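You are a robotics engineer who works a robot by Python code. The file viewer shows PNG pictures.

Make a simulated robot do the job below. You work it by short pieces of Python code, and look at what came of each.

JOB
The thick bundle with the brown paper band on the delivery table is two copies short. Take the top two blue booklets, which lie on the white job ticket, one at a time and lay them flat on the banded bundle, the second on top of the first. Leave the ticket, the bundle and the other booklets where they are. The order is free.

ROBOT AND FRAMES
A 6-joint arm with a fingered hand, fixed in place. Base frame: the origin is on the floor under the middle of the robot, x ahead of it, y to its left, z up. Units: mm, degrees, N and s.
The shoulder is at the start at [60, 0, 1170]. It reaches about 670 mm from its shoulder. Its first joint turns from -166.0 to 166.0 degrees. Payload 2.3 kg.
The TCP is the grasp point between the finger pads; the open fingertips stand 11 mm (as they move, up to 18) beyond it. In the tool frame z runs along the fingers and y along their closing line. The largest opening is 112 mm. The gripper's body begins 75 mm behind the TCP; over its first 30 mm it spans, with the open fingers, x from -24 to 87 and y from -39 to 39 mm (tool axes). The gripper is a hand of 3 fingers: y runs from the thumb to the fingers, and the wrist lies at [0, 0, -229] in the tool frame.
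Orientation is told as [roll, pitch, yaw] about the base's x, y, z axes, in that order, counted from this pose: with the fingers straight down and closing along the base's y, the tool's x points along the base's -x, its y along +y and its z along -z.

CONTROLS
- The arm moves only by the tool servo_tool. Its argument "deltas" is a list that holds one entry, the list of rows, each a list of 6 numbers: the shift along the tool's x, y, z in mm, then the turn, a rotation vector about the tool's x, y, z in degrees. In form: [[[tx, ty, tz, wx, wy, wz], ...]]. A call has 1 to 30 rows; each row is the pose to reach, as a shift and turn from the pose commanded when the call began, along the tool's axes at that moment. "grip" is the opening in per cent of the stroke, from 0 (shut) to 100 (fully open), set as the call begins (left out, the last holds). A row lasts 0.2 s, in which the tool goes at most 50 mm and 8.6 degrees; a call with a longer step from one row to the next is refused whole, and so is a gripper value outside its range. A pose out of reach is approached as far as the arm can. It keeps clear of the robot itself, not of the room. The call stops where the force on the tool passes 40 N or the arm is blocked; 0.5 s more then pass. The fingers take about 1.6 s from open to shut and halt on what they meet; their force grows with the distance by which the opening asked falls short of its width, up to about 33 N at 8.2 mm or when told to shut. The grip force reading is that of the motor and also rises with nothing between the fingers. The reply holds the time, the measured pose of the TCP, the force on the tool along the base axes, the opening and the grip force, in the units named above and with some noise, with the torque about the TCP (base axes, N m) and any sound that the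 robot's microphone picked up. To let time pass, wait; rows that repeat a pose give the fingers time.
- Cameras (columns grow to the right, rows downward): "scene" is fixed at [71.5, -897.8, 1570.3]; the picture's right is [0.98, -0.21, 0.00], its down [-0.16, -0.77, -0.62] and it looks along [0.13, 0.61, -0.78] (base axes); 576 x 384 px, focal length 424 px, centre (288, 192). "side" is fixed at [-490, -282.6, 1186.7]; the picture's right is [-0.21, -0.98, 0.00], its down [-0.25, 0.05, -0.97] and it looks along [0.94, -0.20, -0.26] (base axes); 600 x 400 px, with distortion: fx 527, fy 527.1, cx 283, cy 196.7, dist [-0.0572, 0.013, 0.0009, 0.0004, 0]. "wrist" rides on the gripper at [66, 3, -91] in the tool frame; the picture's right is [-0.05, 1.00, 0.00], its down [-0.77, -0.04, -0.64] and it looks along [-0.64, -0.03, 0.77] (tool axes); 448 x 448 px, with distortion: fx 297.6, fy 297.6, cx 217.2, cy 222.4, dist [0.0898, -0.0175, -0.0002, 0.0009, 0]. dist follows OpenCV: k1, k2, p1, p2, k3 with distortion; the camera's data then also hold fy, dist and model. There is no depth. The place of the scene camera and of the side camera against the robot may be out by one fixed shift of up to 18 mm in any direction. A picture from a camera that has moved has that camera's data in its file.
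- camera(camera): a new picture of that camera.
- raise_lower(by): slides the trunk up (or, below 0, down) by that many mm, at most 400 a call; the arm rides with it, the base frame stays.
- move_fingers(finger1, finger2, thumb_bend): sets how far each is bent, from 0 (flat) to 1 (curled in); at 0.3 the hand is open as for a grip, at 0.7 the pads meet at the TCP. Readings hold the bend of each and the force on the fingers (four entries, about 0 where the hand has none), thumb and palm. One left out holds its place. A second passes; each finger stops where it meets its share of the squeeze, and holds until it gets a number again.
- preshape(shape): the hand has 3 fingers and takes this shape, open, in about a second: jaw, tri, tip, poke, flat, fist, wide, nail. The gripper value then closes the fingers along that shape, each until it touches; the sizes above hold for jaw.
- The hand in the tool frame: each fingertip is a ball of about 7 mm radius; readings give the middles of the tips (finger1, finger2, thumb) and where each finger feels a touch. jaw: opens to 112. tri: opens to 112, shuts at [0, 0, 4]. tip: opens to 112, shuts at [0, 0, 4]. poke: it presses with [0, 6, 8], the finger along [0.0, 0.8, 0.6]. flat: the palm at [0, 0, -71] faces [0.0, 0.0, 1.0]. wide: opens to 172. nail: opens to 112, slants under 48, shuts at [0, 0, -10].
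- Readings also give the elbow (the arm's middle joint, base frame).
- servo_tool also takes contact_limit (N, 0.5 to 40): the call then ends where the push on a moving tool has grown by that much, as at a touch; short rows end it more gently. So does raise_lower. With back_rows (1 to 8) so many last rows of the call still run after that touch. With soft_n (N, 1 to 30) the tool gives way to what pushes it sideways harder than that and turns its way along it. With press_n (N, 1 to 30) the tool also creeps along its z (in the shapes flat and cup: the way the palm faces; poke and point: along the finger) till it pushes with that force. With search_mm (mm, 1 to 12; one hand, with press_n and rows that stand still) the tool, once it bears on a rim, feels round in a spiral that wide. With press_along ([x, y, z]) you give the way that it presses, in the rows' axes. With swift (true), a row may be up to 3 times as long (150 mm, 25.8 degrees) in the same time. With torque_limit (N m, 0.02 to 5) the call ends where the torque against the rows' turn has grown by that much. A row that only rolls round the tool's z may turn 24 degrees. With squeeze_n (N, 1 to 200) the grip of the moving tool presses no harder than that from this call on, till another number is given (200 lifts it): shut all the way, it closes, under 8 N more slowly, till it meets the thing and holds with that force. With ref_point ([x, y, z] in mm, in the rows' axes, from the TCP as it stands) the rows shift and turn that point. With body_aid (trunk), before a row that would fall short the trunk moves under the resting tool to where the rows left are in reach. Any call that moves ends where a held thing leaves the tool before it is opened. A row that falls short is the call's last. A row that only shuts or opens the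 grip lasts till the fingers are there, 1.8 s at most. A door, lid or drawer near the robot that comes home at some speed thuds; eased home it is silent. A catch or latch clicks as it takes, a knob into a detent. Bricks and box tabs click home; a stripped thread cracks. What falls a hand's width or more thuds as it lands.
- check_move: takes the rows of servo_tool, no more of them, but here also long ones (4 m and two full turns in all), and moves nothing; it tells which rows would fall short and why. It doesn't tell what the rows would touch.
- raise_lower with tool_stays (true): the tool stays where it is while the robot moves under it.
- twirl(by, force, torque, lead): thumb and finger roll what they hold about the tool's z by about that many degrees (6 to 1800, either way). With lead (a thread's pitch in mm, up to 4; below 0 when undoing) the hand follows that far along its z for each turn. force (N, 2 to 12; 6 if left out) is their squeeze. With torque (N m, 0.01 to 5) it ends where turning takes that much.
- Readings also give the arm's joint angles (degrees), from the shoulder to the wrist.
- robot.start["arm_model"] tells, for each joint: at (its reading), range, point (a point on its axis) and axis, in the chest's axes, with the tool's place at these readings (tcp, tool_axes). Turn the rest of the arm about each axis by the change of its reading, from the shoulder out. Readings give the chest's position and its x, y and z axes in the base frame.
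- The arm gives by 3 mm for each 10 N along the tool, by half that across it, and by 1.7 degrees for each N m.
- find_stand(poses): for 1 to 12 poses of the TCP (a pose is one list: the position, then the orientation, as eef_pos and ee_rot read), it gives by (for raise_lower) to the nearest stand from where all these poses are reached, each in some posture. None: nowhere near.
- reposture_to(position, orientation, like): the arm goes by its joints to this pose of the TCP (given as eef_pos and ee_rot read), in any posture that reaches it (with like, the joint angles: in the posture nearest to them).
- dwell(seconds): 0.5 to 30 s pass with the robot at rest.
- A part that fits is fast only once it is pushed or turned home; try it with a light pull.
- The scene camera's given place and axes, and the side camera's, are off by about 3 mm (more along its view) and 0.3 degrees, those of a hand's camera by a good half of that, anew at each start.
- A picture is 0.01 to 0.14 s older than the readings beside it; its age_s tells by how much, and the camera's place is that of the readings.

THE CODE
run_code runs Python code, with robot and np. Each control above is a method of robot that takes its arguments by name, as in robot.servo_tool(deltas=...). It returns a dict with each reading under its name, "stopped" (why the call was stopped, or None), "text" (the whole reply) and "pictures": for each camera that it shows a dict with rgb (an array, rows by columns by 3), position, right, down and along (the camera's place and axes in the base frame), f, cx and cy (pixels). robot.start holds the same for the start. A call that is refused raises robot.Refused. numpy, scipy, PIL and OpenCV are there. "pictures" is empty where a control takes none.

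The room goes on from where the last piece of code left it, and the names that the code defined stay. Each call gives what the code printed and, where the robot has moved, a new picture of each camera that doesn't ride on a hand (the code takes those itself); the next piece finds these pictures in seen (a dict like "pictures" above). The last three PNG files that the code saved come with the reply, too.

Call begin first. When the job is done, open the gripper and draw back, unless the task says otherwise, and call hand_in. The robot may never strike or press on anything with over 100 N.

Request:
begin()

```text
The code runs in /workdir/runs/start0.
t: 0.0
eef_pos: [239.5, -243.0, 1150.8]
ee_rot: [-0.2, 0.0, -0.2]
wrist_force: [-0.6, 0.9, 0.1]
wrist_torque: [0.0, 0.02, 0.04]
finger_gap: 112.2
grasp_force: 0.0
shape: jaw
bend: [0.3, 0.3, 0.3]
finger forces: [0.0, 0.1, 0.1, 0.0, 0.0, 0.0]
fingertips: [[10.1, 62.1, 5.2], [-10.4, 62.2, 4.9], [-0.1, -63.5, 3.9]]
joint angles: [53.3, 15.1, 0.0, 84.1, -29.5, 96.6, -172.5]
elbow: [112.5, -72.4, 1382.4]
trunk travel left (down, up): [-525.0, 65.0]
chest position: [-0.2, 1.1, 1169.4]
chest axes: [[1.0, 0.0002, 0.0008], [-0.0002, 1.0, -0.0004], [-0.0008, 0.0004, 1.0]]
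at 0 s; pictures: scene, side
```

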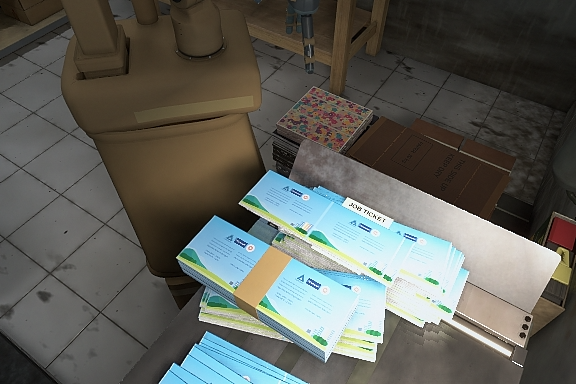

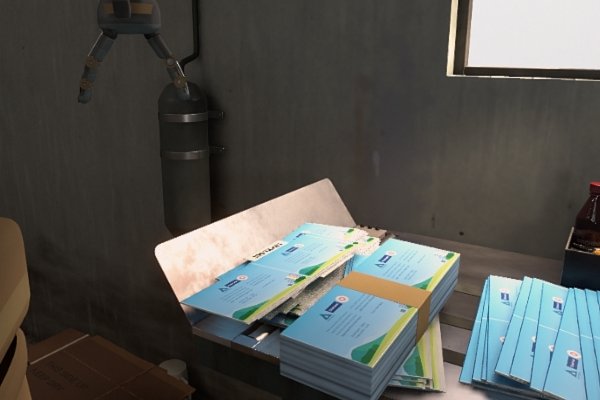

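```python
from PIL import Image
import cv2, json
print(robot.start.keys())
print(robot.start['arm_model'])
def save(p,name,scale=2,crop=None):
    im=Image.fromarray(np.asarray(p['rgb']).astype(np.uint8))
    if crop: im=im.crop(crop)
    im=im.resize((int(im.width*scale),int(im.height*scale)),Image.BICUBIC)
    im.save(name)
r=robot.camera(camera='wrist')
print(r.keys()); print({k:v for k,v in r['pictures']['wrist'].items() if k!='rgb'})
save(r['pictures']['wrist'],'w.png')
P=robot.start['pictures']
for c in P: print(c,{k:v for k,v in P[c].items() if k!='rgb'})
save(P['scene'],'s.png',4,(160,130,500,384))
save(P['side'],'d.png',4,(140,160,480,400))
```

```text
dict_keys(['stopped', 'text', 't', 'eef_pos', 'ee_rot', 'wrist_force', 'wrist_torque', 'finger_gap', 'grasp_force', 'shape', 'bend', 'finger forces', 'fingertips', 'joint angles', 'elbow', 'trunk travel left (down, up)', 'chest position', 'chest axes', 'pictures', 'arm_model'])
{'at': [53.34, 15.14, 0.0, 84.08, -29.47, 96.65, -172.46], 'range': [[-164.0, 164.0], [-84.0, 118.0], [0.0, 0.0], [2.0, 147.0], [-164.0, 164.0], [-164.0, 164.0], [-172.0, 172.0]], 'point': [[60.8, -0.4, -141.2], [60.9, -0.5, 0.1], [71.7, -14.9, 66.3], [114.1, -71.8, 213.0], [156.8, -129.2, 231.7], [241.4, -242.9, 208.6], [241.4, -243.1, 138.6]], 'axis': [[-0.0008, 0.0004, -1.0], [0.8022, 0.597, -0.0004], [0.0, 0.0, 0.0], [0.8022, 0.597, -0.0004], [0.5892, -0.7918, -0.161], [0.8584, 0.109, -0.5013], [-0.0008, -0.0036, -1.0]], 'slides': [False, False, False, False, False, False, False], 'tcp': [241.2, -243.7, -20.1], 'tool_axes': [[-1.0, 0.0033, 0.0008], [0.0033, 1.0, -0.0036], [-0.0008, -0.0036, -1.0]]}
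dict_keys(['stopped', 'text', 'taken', 'pictures'])
{'position': array([ 173.9, -238.9, 1242.3]), 'right': array([ 0.0502,  0.9988, -0.0052]), 'down': array([ 0.7702, -0.0354,  0.6367]), 'along': array([ 0.6358, -0.036 , -0.771 ]), 'f': 297.6, 'cx': 217.2, 'cy': 222.4, 'fy': 297.6, 'dist': array([ 0.0898, -0.0175, -0.0002,  0.0009,  0.    ]), 'model': 'radial', 'age_s': 0.036}
scene {'position': array([  71.5, -897.8, 1570.3]), 'right': array([ 0.9786, -0.2056,  0.    ]), 'down': array([-0.161 , -0.7665, -0.6217]), 'along': array([ 0.1278,  0.6085, -0.7832]), 'f': 424.0, 'cx': 288.0, 'cy': 192.0, 'age_s': 0.11}
wrist {'position': array([ 173.9, -238.9, 1242.3]), 'right': array([ 0.0502,  0.9988, -0.0052]), 'down': array([ 0.7702, -0.0354,  0.6367]), 'along': array([ 0.6358, -0.036 , -0.771 ]), 'f': 297.6, 'cx': 217.2, 'cy': 222.4, 'fy': 297.6, 'dist': array([ 0.0898, -0.0175, -0.0002,  0.0009,  0.    ]), 'model': 'radial', 'age_s': 0.036}
side {'position': array([-490. , -282.6, 1186.7]), 'right': array([-0.2104, -0.9776,  0.    ]), 'down': array([-0.2536,  0.0546, -0.9658]), 'along': array([ 0.9442, -0.2032, -0.2594]), 'f': 527.0, 'cx': 283.0, 'cy': 196.7, 'fy': 527.1, 'dist': array([-0.0572,  0.013 ,  0.0009,  0.0004,  0.    ]), 'model': 'radial', 'age_s': 0.091}
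at 0 s; pictures: w.png, s.png, d.png
```

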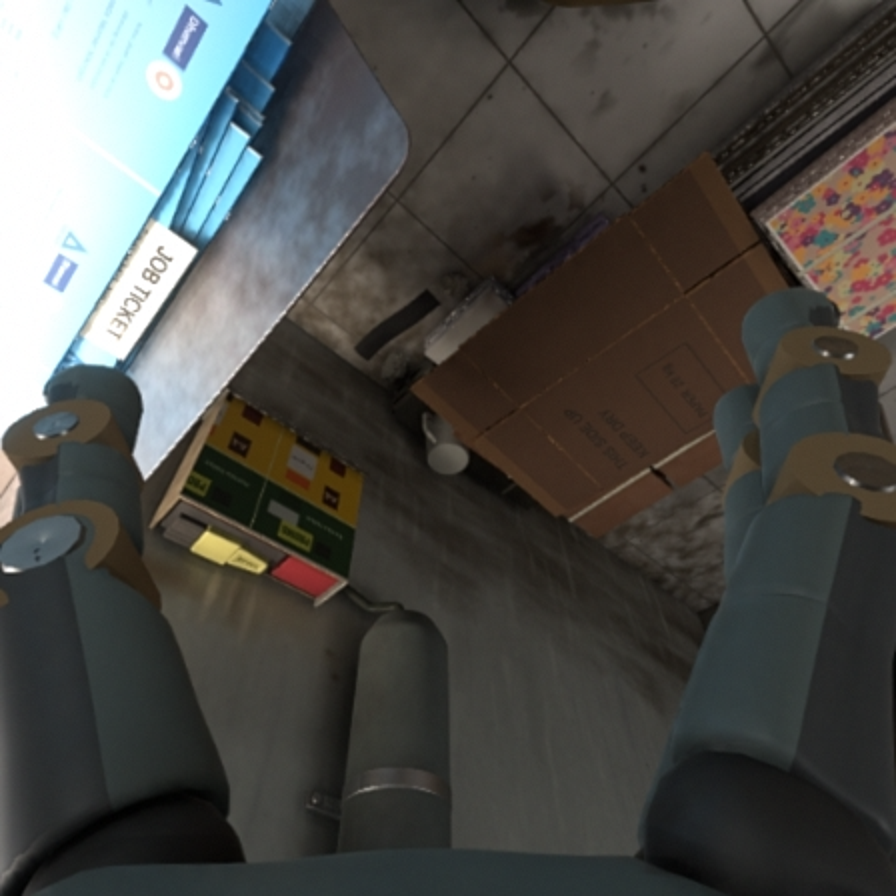

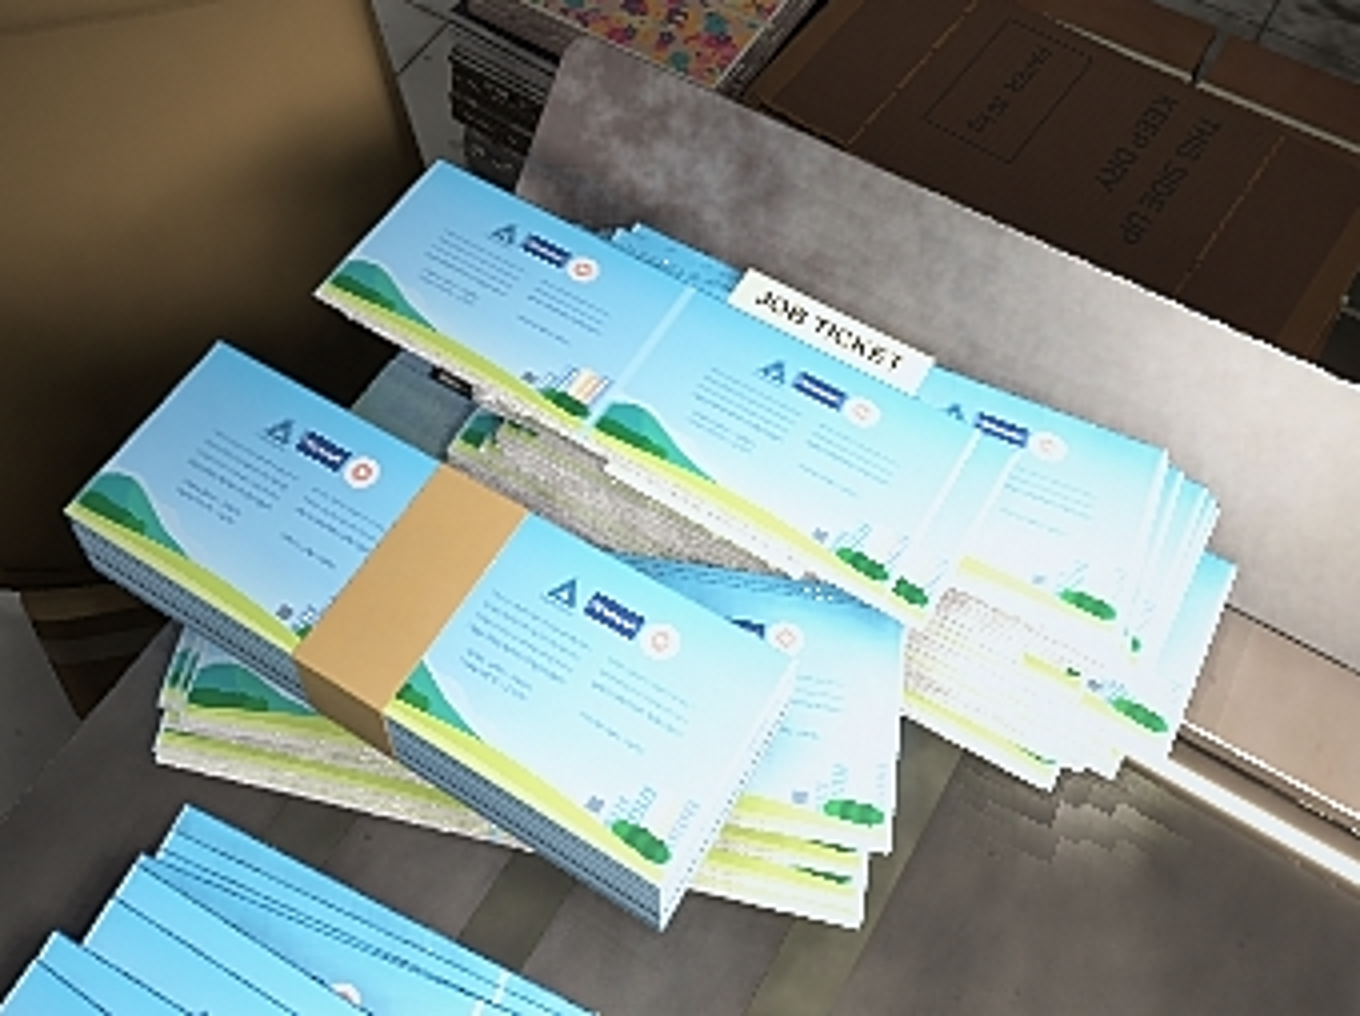

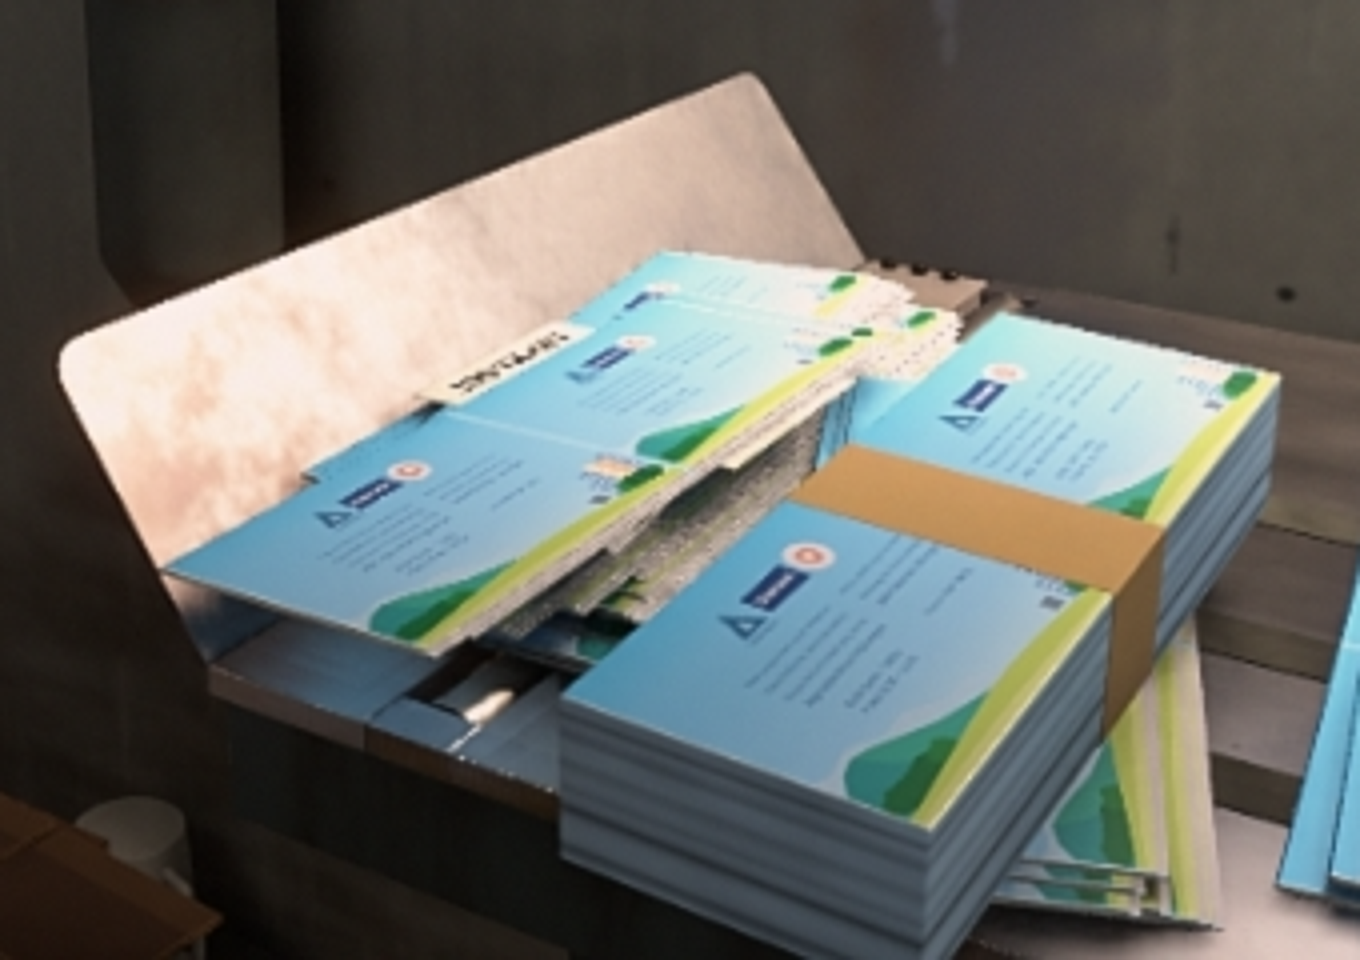

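```python
from scipy.spatial.transform import Rotation as Rot
def ray(p,uv):
    K=np.array([[p['f'],0,p['cx']],[0,p.get('fy',p['f']),p['cy']],[0,0,1]])
    d=np.array(p.get('dist',np.zeros(5)),float)
    x,y=cv2.undistortPoints(np.array([[uv]],float),K,d)[0,0]
    v=np.array(p['right'])*x+np.array(p['down'])*y+np.array(p['along'])
    return np.array(p['position'],float),v/np.linalg.norm(v)
def tri(*obs):
    A=np.zeros((3,3));b=np.zeros(3);rs=[]
    for p,uv in obs:
        o,v=ray(p,uv);M=np.eye(3)-np.outer(v,v);A+=M;b+=M@o;rs.append((o,M))
    X=np.linalg.solve(A,b)
    return X.round(1),[round(float(np.linalg.norm(M@(X-o))),1) for o,M in rs]
def onz(p,uv,z):
    o,v=ray(p,uv);return (o+v*(z-o[2])/v[2]).round(1)
def proj(p,X):
    X=np.atleast_2d(np.array(X,float))-p['position']
    c=np.stack([X@p['right'],X@p['down'],X@p['along']],1)
    K=np.array([[p['f'],0,p['cx']],[0,p.get('fy',p['f']),p['cy']],[0,0,1]])
    return cv2.projectPoints(c,np.zeros(3),np.zeros(3),K,np.array(p.get('dist',np.zeros(5)),float))[0][:,0]
def uc(uv,o,s): return (o[0]+(uv[0]+.5)/s-.5,o[1]+(uv[1]+.5)/s-.5)
S=lambda u,v:(P['scene'],uc((u,v),(160,130),4))
D=lambda u,v:(P['side'],uc((u,v),(140,160),4))
for n,a,b in [('A',(440,160),(163,572)),('B',(315,293),(437,655)),('E',(220,341),(562,697)),('F',(66,511),(930,828)),('G',(665,885),(1280,373)),('H',(797,660),(1003,313)),
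  ('logo1',(582,269),(410,470)),('logo2',(862,412),(638,343)),('blogo1',(362,472),(808,556)),('blogo2',(660,641),(1005,373)),('tick1',(748,268),(415,388)),('tick2',(935,360),(560,322)),
  ('plate1',(575,40),(62,350)),('band1',(445,463),(790,498)),('band2',(297,655),(1115,592)),('band3',(386,710),(1165,527)),('band4',(527,513),(848,446)),('pileend',(1166,450),(662,252)),('pilecorner',(636,224),(303,475))]:
    print(n,tri(S(*a),D(*b)))
save(P['scene'],'s.png',8,(225,160,385,280))
save(P['side'],'d.png',8,(170,210,370,340))
save(P['scene'],'s2.png',8,(330,180,490,330))
```

```text
A (array([ 159.3, -283.7,  870.6]), [0.5, 0.5])
B (array([  79.6, -363.2,  873.8]), [0.3, 0.3])
E (array([  29.4, -391.3,  884.3]), [0.3, 0.3])
F (array([ -49.9, -470.5,  881.3]), [0.5, 0.5])
G (array([ 174.1, -697.5,  901.3]), [1.0, 1.0])
H (array([ 252.4, -619.4,  903.8]), [1.1, 1.1])
logo1 (array([ 218. , -374.8,  873.2]), [1.2, 1.2])
logo2 (array([ 331.7, -488.5,  872.5]), [1.2, 1.2])
blogo1 (array([  87.1, -483.1,  890.4]), [0.9, 0.9])
blogo2 (array([ 198.9, -597.5,  900.2]), [1.2, 1.2])
tick1 (array([ 304. , -389.2,  870.4]), [1.8, 1.8])
tick2 (array([ 379.5, -464.1,  867.4]), [0.7, 0.7])
plate1 (array([ 241.2, -253.9,  919.7]), [2.3, 2.3])
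band1 (array([ 125.1, -488.7,  893.3]), [0.2, 0.2])
band2 (array([  45.7, -567.5,  889.4]), [0.4, 0.4])
band3 (array([  79.2, -601.3,  892.2]), [0.4, 0.4])
band4 (array([ 157.3, -521.5,  894.6]), [1.7, 1.7])
pileend (array([ 471.6, -535.5,  865.9]), [1.5, 1.5])
pilecorner (array([ 257.2, -338.8,  857.5]), [1.3, 1.3])
at 0 s; pictures: s.png, d.png, s2.png
```

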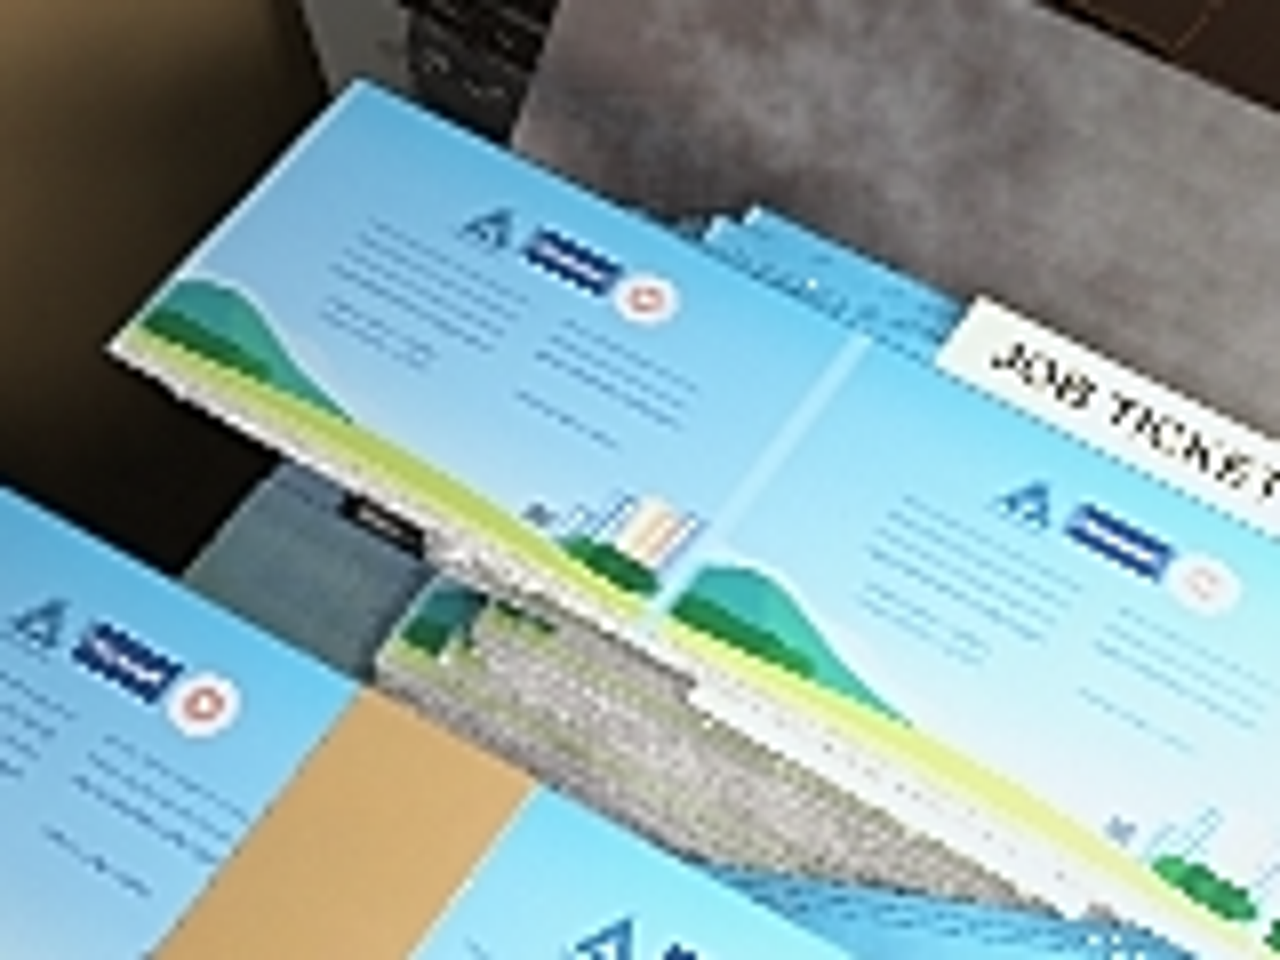

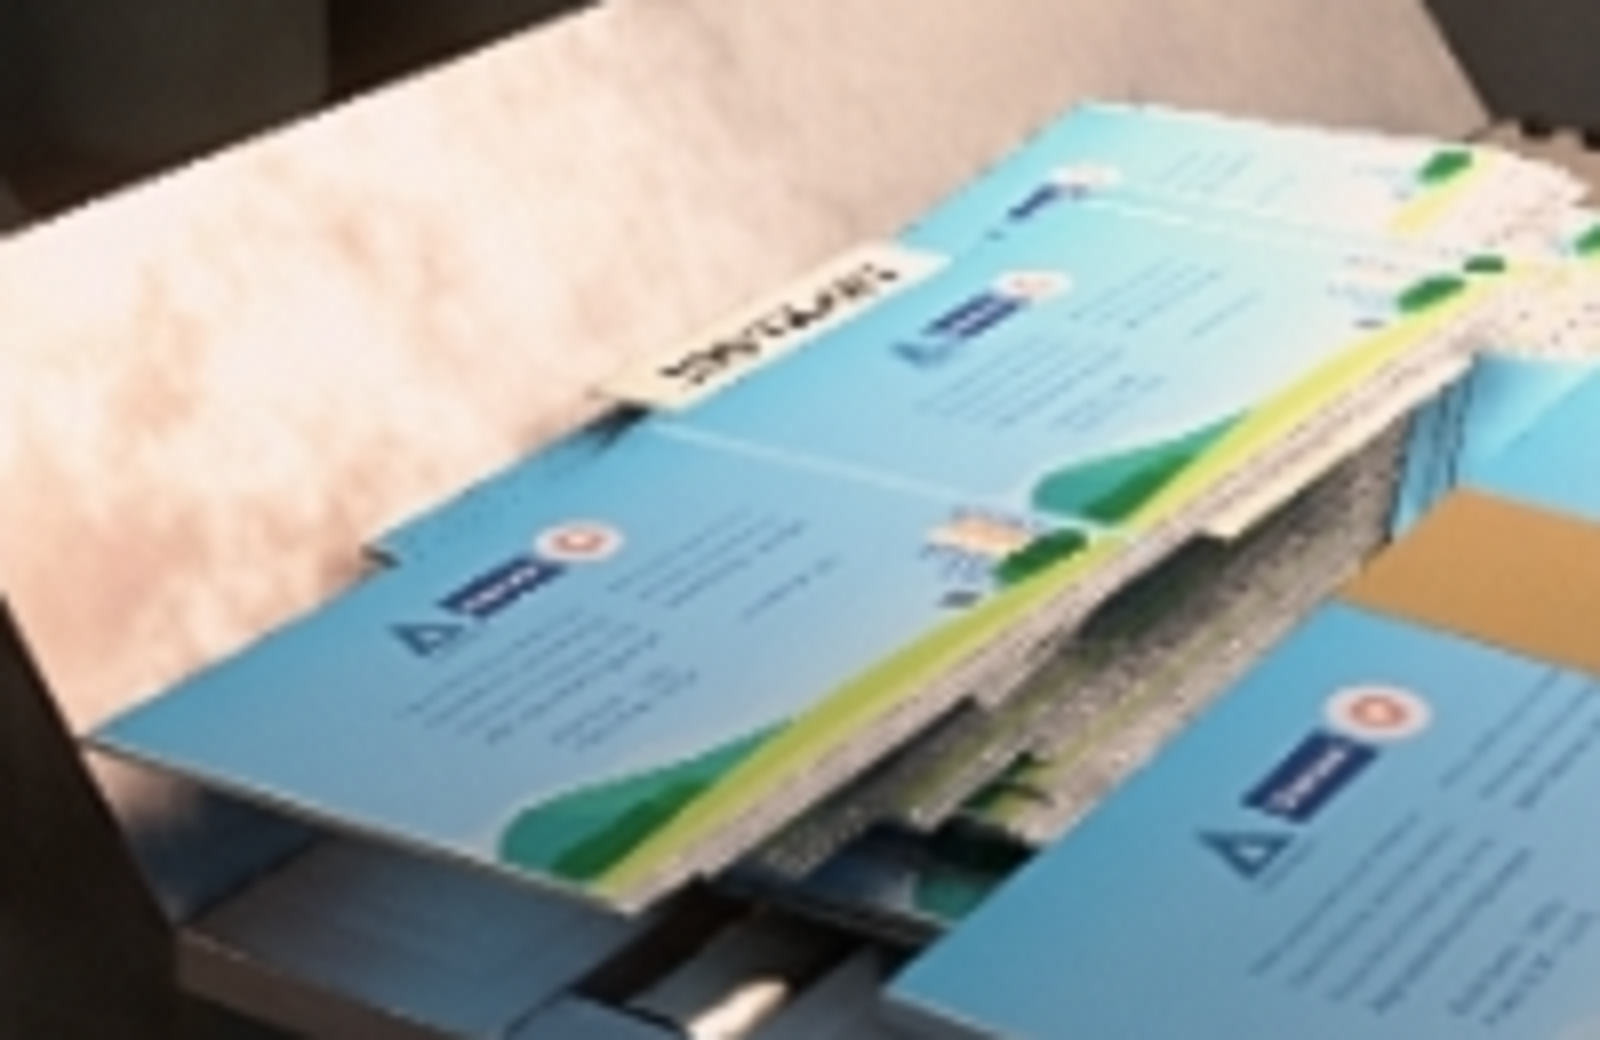

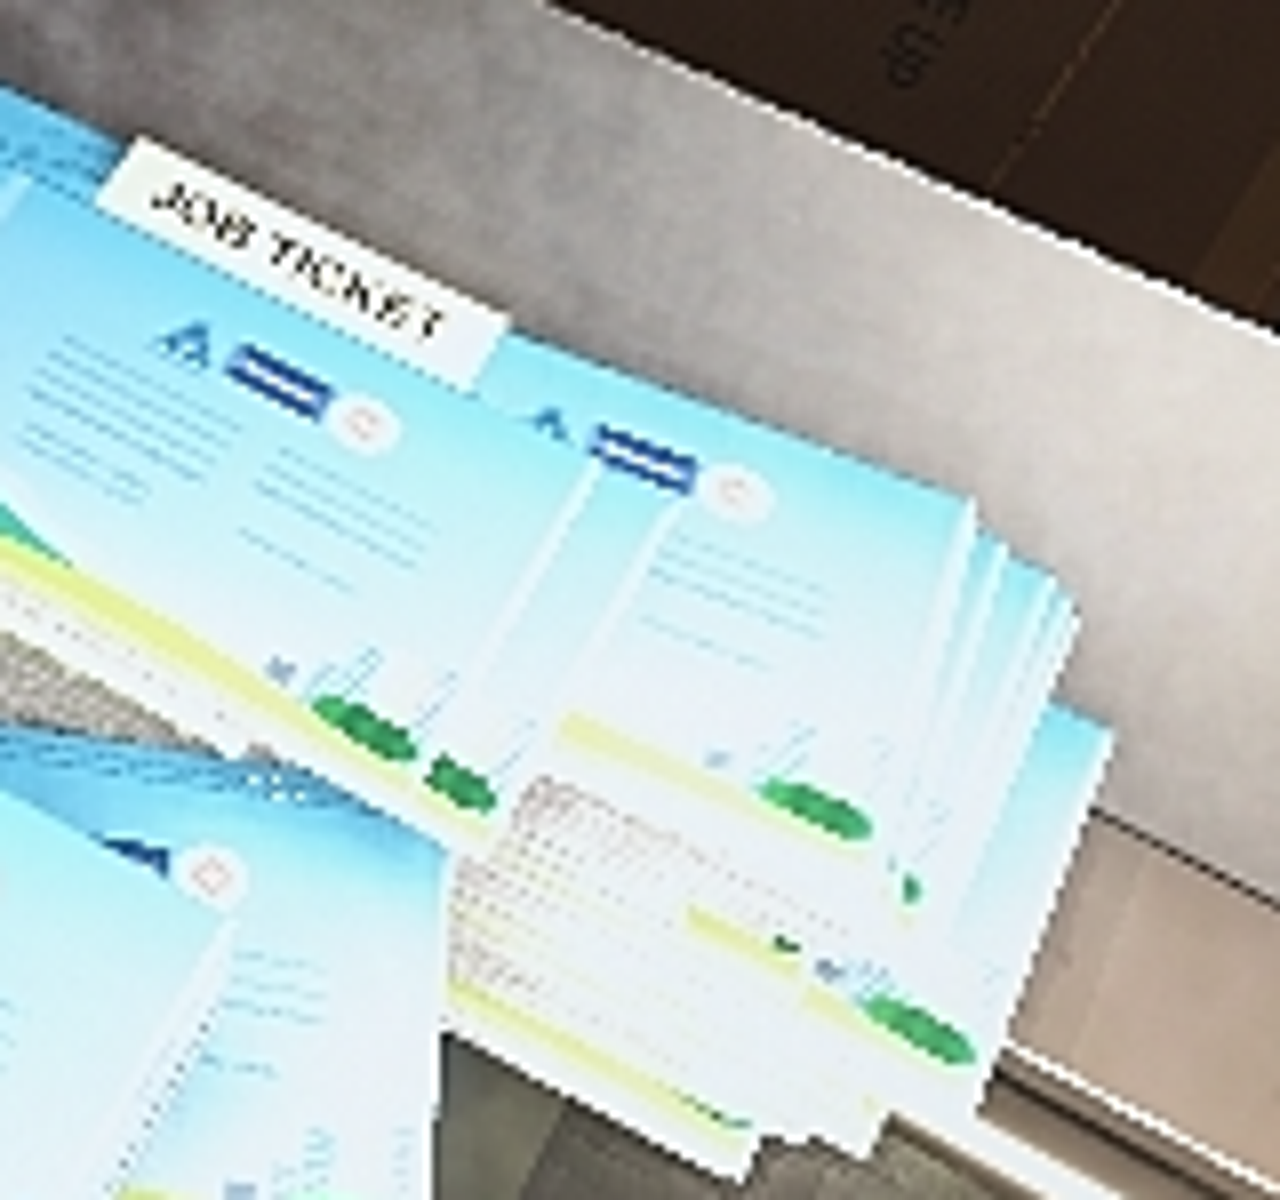

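```python
R0=np.diag([-1.,1,-1])
def rpy2R(e): return Rot.from_euler('xyz',e,degrees=True).as_matrix()@R0
def R2rpy(R): return Rot.from_matrix(R@R0.T).as_euler('xyz',degrees=True)
U=np.array([1,-1,0])/2**.5; V=np.array([1,1,0])/2**.5; Z=np.array([0,0,1.])
def uvz(X): X=np.array(X,float); return np.array([X@U,X@V,X[...,2]]).T.round(1)
def W(u,v,z): return u*U+v*V+z*Z
def side_R(yaw,tilt,up=1,roll=0):
    # yaw: heading of tool z (deg, base), tilt: downwards; up=1 fingers on top, thumb below
    a=np.radians(yaw);t=np.radians(tilt)
    h=np.array([np.cos(a),np.sin(a),0]); z=h*np.cos(t)-Z*np.sin(t); y=up*(h*np.sin(t)+Z*np.cos(t))
    R=np.stack([np.cross(y,z),y,z],1)
    return R@Rot.from_euler('z',roll,degrees=True).as_matrix()
last=robot.start
def pose(): return np.array(last['eef_pos'],float),rpy2R(last['ee_rot'])
def row(p,R,p0=None,Rc=None):
    if p0 is None: p0,Rc=pose()
    return list(map(float,list(Rc.T@(np.array(p)-p0))+list(np.degrees(Rot.from_matrix(Rc.T@R).as_rotvec()))))
print(pose())
for n,X in dict(A=[159.3,-283.7,870.6],B=[79.6,-363.2,873.8],E=[29.4,-391.3,884.3],F=[-49.9,-470.5,881.3],G=[174.1,-697.5,901.3],H=[252.4,-619.4,903.8],plate=[241.2,-253.9,919.7],t1=[304,-389.2,870],t2=[379.5,-464.1,867],pe=[471.6,-535.5,865.9]).items(): print(n,uvz(X))
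for up in (1,-1):
  for yaw in (-45,-30,-15,0):
    for tilt in (0,15,30):
        R=side_R(yaw,tilt,up); p=W(323,-144,871)
        ps=[list(map(float,list(q)+list(R2rpy(R)))) for q in (p,p-40*R[:,2])]
        try:
            r=robot.find_stand(poses=ps); print(up,yaw,tilt,r['text'][:200])
        except Exception as e: print(up,yaw,tilt,e)
save(P['scene'],'s.png',2.5)
```

```text
(array([ 239.5, -243. , 1150.8]), array([[-9.99993908e-01,  3.49063015e-03, -1.21846473e-05],
       [ 3.49065142e-03,  9.99987815e-01, -3.49063015e-03],
       [ 0.00000000e+00, -3.49065142e-03, -9.99993908e-01]]))
A [313.2 -88.  870.6]
B [ 313.1 -200.5  873.8]
E [ 297.5 -255.9  884.3]
F [ 297.4 -368.   881.3]
G [ 616.3 -370.1  901.3]
H [ 616.5 -259.5  903.8]
plate [350.1  -9.  919.7]
t1 [490.2 -60.2 870. ]
t2 [596.5 -59.8 867. ]
pe [712.1 -45.2 865.9]
1 -45 0 by: 0.0
1 -45 15 by: 0.0
1 -45 30 by: 0.0
1 -30 0 by: -100.0
1 -30 15 by: 0.0
1 -30 30 by: 0.0
1 -15 0 by: -200.0
1 -15 15 by: -100.0
1 -15 30 by: 0.0
1 0 0 by: -300.0
1 0 15 by: -200.0
1 0 30 by: -200.0
-1 -45 0 by: 0.0
-1 -45 15 by: 0.0
-1 -45 30 by: 0.0
-1 -30 0 by: -100.0
-1 -30 15 by: 0.0
-1 -30 30 by: 0.0
-1 -15 0 by: -200.0
-1 -15 15 by: -100.0
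-1 -15 30 by: 0.0
-1 0 0 by: -300.0
-1 0 15 by: -200.0
-1 0 30 by: -200.0
at 0 s; pictures: scene, side, s.png
```

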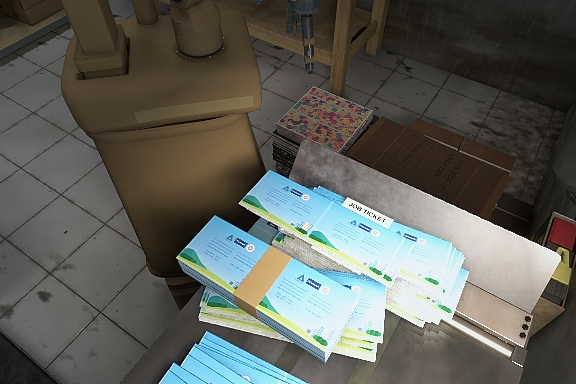

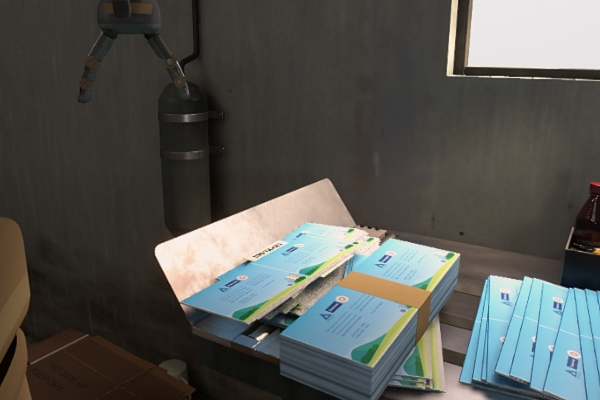

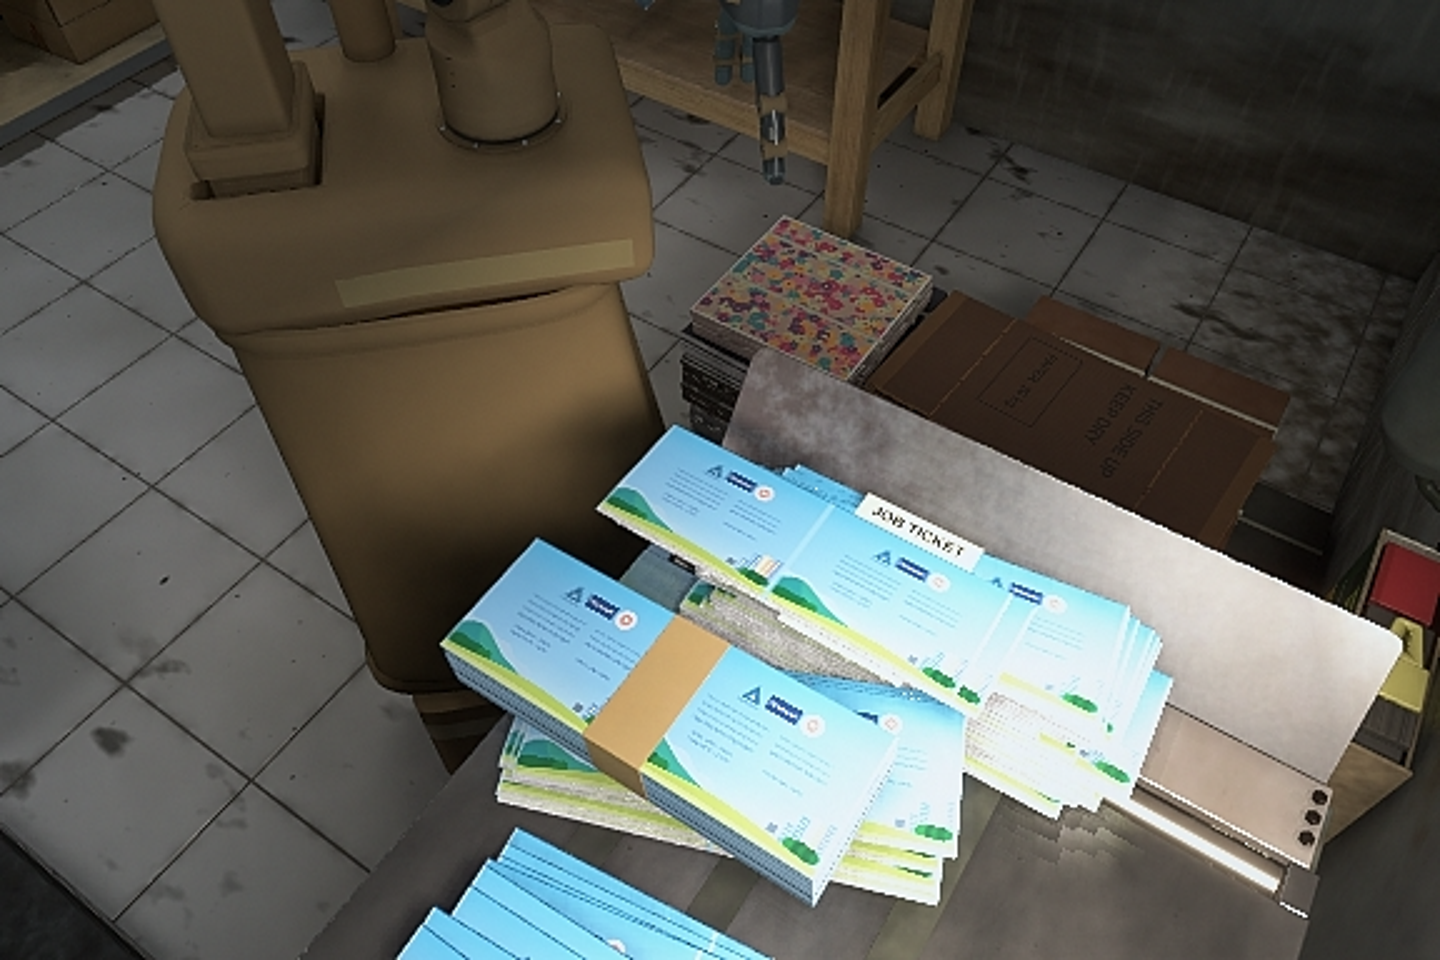

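```python
AM=robot.start['arm_model']
from scipy.optimize import least_squares
q0=np.array(AM['at']); JI=[0,1,3,4,5,6]
LO=np.array(AM['range'])[JI,0];HI=np.array(AM['range'])[JI,1]
def fk(q,ch=np.array([0,0,1170.])):
    T=np.eye(4);pts=[]
    for k,i in enumerate(JI):
        a=np.array(AM['axis'][i]);a=a/np.linalg.norm(a);p=np.array(AM['point'][i])
        pts.append(T[:3,:3]@p+T[:3,3]+ch)
        Rj=Rot.from_rotvec(a*np.radians(q[k]-q0[i])).as_matrix()
        M=np.eye(4);M[:3,:3]=Rj;M[:3,3]=p-Rj@p;T=T@M
    return T[:3,:3]@np.array(AM['tcp'])+T[:3,3]+ch, T[:3,:3]@np.array(AM['tool_axes']).T, np.array(pts)
def ik(p,R,qi,ch=np.array([0,0,1170.])):
    def f(q):
        a,b,_=fk(q,ch);return np.r_[a-p,200*Rot.from_matrix(b@R.T).as_rotvec()]
    s=least_squares(f,np.clip(qi,LO+.1,HI-.1),bounds=(LO,HI));return s.x,np.linalg.norm(s.fun)
def allik(p,R,n=25,ch=np.array([0,0,1170.])):
    out=[];rs=np.random.RandomState(0)
    for _ in range(n):
        q,e=ik(p,R,LO+(HI-LO)*rs.rand(6),ch)
        if e<1 and not any(np.abs(q-o).max()<2 for o in out): out.append(q)
    return out
print(fk(q0[JI]))
for up in (1,-1):
  for nm,p in (('pick',W(323,-144,871)),('place',W(285,-312,890))):
    R=side_R(-45,0,up)
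    print(up,nm,R2rpy(R).round(1))
    for q in allik(p,R): print('  ',q.round(0),fk(q)[2][[2,4]].round(0).tolist())
    print(robot.check_move(deltas=[[row(p,R)]])['text'])
```

```text
(array([ 241.2, -243.7, 1149.9]), array([[-1.0e+00,  3.3e-03, -8.0e-04],
       [ 3.3e-03,  1.0e+00, -3.6e-03],
       [ 8.0e-04, -3.6e-03, -1.0e+00]]), array([[ 6.0800e+01, -4.0000e-01,  1.0288e+03],
       [ 6.0900e+01, -5.0000e-01,  1.1701e+03],
       [ 1.1410e+02, -7.1800e+01,  1.3830e+03],
       [ 1.5680e+02, -1.2920e+02,  1.4017e+03],
       [ 2.4140e+02, -2.4290e+02,  1.3786e+03],
       [ 2.4140e+02, -2.4310e+02,  1.3086e+03]]))
1 pick [  90.    0. -135.]
   [ 120.  105.   89.  -37. -115.   25.] [[-45.0, -186.0, 1083.0], [-35.0, -169.0, 871.0]]
   [120. 105.  89.  67. 115. 129.] [[-45.0, -186.0, 1083.0], [-35.0, -169.0, 871.0]]
would fall short: row 1 (row 1: joint 6 at its end (1 is at the shoulder); short by 267.0 mm and 126.0 degrees; another posture of the arm reaches the last pose; with body_aid the robot looks for a place from which the rows are in reach)
fingertips at the last pose, as now bent (base frame): [[138.0, -327.0, 932.0], [124.0, -341.0, 932.0], [130.0, -333.0, 807.0]]
1 place [  90.    0. -135.]
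would fall short: row 1 (row 1: joint 6 at its end (1 is at the shoulder); short by 379.0 mm and 138.0 degrees; the last pose is in reach with the trunk moved by -100.0 mm; with body_aid the robot looks for a place from which the rows are in reach)
fingertips at the last pose, as now bent (base frame): [[-8.0, -419.0, 952.0], [-22.0, -433.0, 952.0], [-15.0, -425.0, 827.0]]
-1 pick [-90.   0.  45.]
   [ 120.  105.   89.  -37. -115. -155.] [[-45.0, -186.0, 1083.0], [-35.0, -168.0, 871.0]]
   [120. 105.  89.  67. 115. -51.] [[-45.0, -186.0, 1083.0], [-35.0, -168.0, 871.0]]
would fall short: row 1 (row 1: joint 3 at its end (1 is at the shoulder); short by 191.0 mm and 60.0 degrees; another posture of the arm reaches the last pose; with body_aid the robot looks for a place from which the rows are in reach)
fingertips at the last pose, as now bent (base frame): [[124.0, -341.0, 808.0], [138.0, -327.0, 808.0], [130.0, -333.0, 933.0]]
-1 place [-90.   0.  45.]
would fall short: row 1 (row 1: joint 6 at its end (1 is at the shoulder); short by 331.0 mm and 79.0 degrees; the last pose is in reach with the trunk moved by -100.0 mm; with body_aid the robot looks for a place from which the rows are in reach)
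fingertips at the last pose, as now bent (base frame): [[-22.0, -433.0, 828.0], [-8.0, -419.0, 828.0], [-15.0, -425.0, 953.0]]
at 0 s; pictures: scene, side
```

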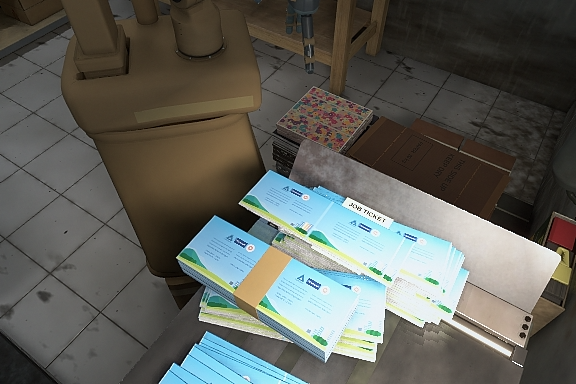

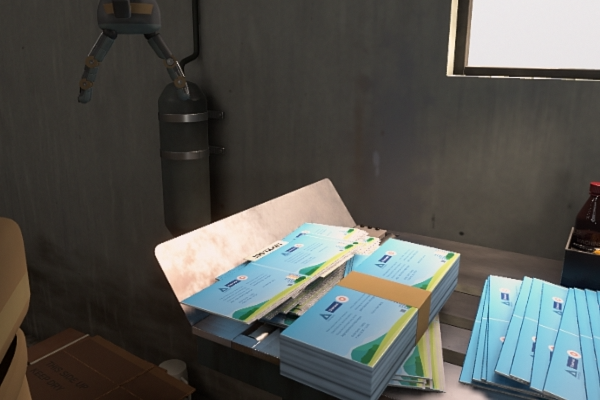

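```python
def do(r):
    global last
    if 'eef_pos' in r: last=r
    return r
def show(r=None,keys=('t','stopped','eef_pos','ee_rot','wrist_force','wrist_torque','finger_gap','grasp_force','finger forces','fingertips','joint angles','chest position')):
    r=r or last
    print(' | '.join(f"{k}: {r.get(k)}" for k in keys))
def cam(c): return robot.camera(camera=c)['pictures'][c]
def crop(p,box,s):
    im=Image.fromarray(np.asarray(p['rgb']).astype(np.uint8)).crop(box)
    return np.array(im.resize((int(im.width*s),int(im.height*s)),Image.BICUBIC))
def gam(a,g=0.6): return (255*(a/255.)**g).astype(np.uint8)
ims=[gam(crop(cam('side'),(60,0,210,120),5))]
r=do(robot.servo_tool(deltas=[[[0]*6]],grip=25));show()
ims.append(gam(crop(cam('side'),(60,0,210,120),5)))
r=do(robot.servo_tool(deltas=[[[0]*6]],grip=3));print(r['text'])
ims.append(gam(crop(cam('side'),(60,0,210,120),5)))
save(cam('wrist'),'w.png')
r=do(robot.preshape(shape='tip'));show()
r=do(robot.servo_tool(deltas=[[[0]*6]],grip=3));show()
ims.append(gam(crop(cam('side'),(60,0,210,120),5)))
r=do(robot.preshape(shape='jaw'));show()
Image.fromarray(np.vstack([np.hstack(ims[:2]),np.hstack(ims[2:])])).save('h.png')
```

```text
t: 2.9 | stopped: None | eef_pos: [240.1, -243.6, 1150.4] | ee_rot: [-0.2, -0.1, -0.2] | wrist_force: [0.0, -0.5, -0.4] | wrist_torque: [0.02, 0.0, 0.01] | finger_gap: 27.6 | grasp_force: 0.1 | finger forces: [0.0, 0.0, 0.0, 0.1, 0.1, 0.1] | fingertips: [[10.1, 20.7, 5.1], [-10.0, 20.7, 5.3], [-0.2, -21.3, 3.3]] | joint angles: [53.3, 15.4, 0.0, 83.9, -29.4, 96.5, -172.4] | chest position: [-0.2, 1.1, 1169.4]
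t: 4.4
eef_pos: [240.1, -243.6, 1150.5]
ee_rot: [-0.2, -0.1, -0.2]
wrist_force: [0.0, 0.0, -0.6]
mean force: [-0.27, 0.08, -0.04]
wrist_torque: [0.02, -0.02, -0.01]
finger_gap: 2.1
grasp_force: 0.1
shape: jaw
bend: [0.7, 0.7, 0.7]
finger forces: [0.0, 0.0, 0.1, 0.0, 0.1, 0.0]
fingertips: [[9.5, 5.2, 4.1], [-10.2, 6.3, 4.5], [0.6, -6.8, 2.1]]
joint angles: [53.3, 15.4, 0.0, 83.9, -29.4, 96.5, -172.4]
elbow: [112.5, -71.3, 1384.5]
joints allow a turn about the tool's z of: [340.0, 0.0]
trunk travel left (down, up): [-525.0, 65.0]
chest position: [-0.2, 1.1, 1169.4]
chest axes: [[1.0, 0.0, 0.0008], [0.0, 1.0, -0.0004], [-0.0008, 0.0004, 1.0]]
t: 5.3 | stopped: None | eef_pos: [240.1, -243.6, 1150.5] | ee_rot: [-0.2, -0.1, -0.2] | wrist_force: [-0.1, 0.1, -0.8] | wrist_torque: [-0.01, -0.02, -0.01] | finger_gap: 111.6 | grasp_force: 0.0 | finger forces: [0.0, 0.1, 0.1, 0.0, 0.0, 0.0] | fingertips: [[9.3, 60.6, 5.2], [-10.4, 61.2, 4.7], [0.2, -62.1, 4.0]] | joint angles: [53.3, 15.4, 0.0, 83.9, -29.4, 96.5, -172.4] | chest position: [-0.2, 1.1, 1169.4]
t: 10.0 | stopped: None | eef_pos: [240.1, -243.6, 1150.5] | ee_rot: [-0.2, -0.1, -0.2] | wrist_force: [0.3, 0.0, 0.0] | wrist_torque: [0.0, 0.01, -0.01] | finger_gap: 3.3 | grasp_force: 0.0 | finger forces: [0.0, 0.0, 0.1, 0.0, 0.0, 0.1] | fingertips: [[10.0, 9.1, 4.3], [-10.7, 7.5, 4.6], [0.9, -8.7, 3.3]] | joint angles: [53.3, 15.4, 0.0, 83.9, -29.4, 96.5, -172.4] | chest position: [-0.2, 1.1, 1169.4]
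t: 10.9 | stopped: None | eef_pos: [240.1, -243.6, 1150.5] | ee_rot: [-0.2, -0.1, -0.2] | wrist_force: [-0.4, -0.2, -0.6] | wrist_torque: [-0.03, -0.02, 0.02] | finger_gap: 112.2 | grasp_force: 0.1 | finger forces: [0.0, 0.0, 0.0, 0.1, 0.1, 0.1] | fingertips: [[9.9, 59.8, 4.9], [-9.6, 60.8, 4.2], [-0.2, -63.8, 4.3]] | joint angles: [53.3, 15.4, 0.0, 83.9, -29.4, 96.5, -172.4] | chest position: [-0.2, 1.1, 1169.4]
at 11 s; pictures: scene, side, w.png, h.png
```

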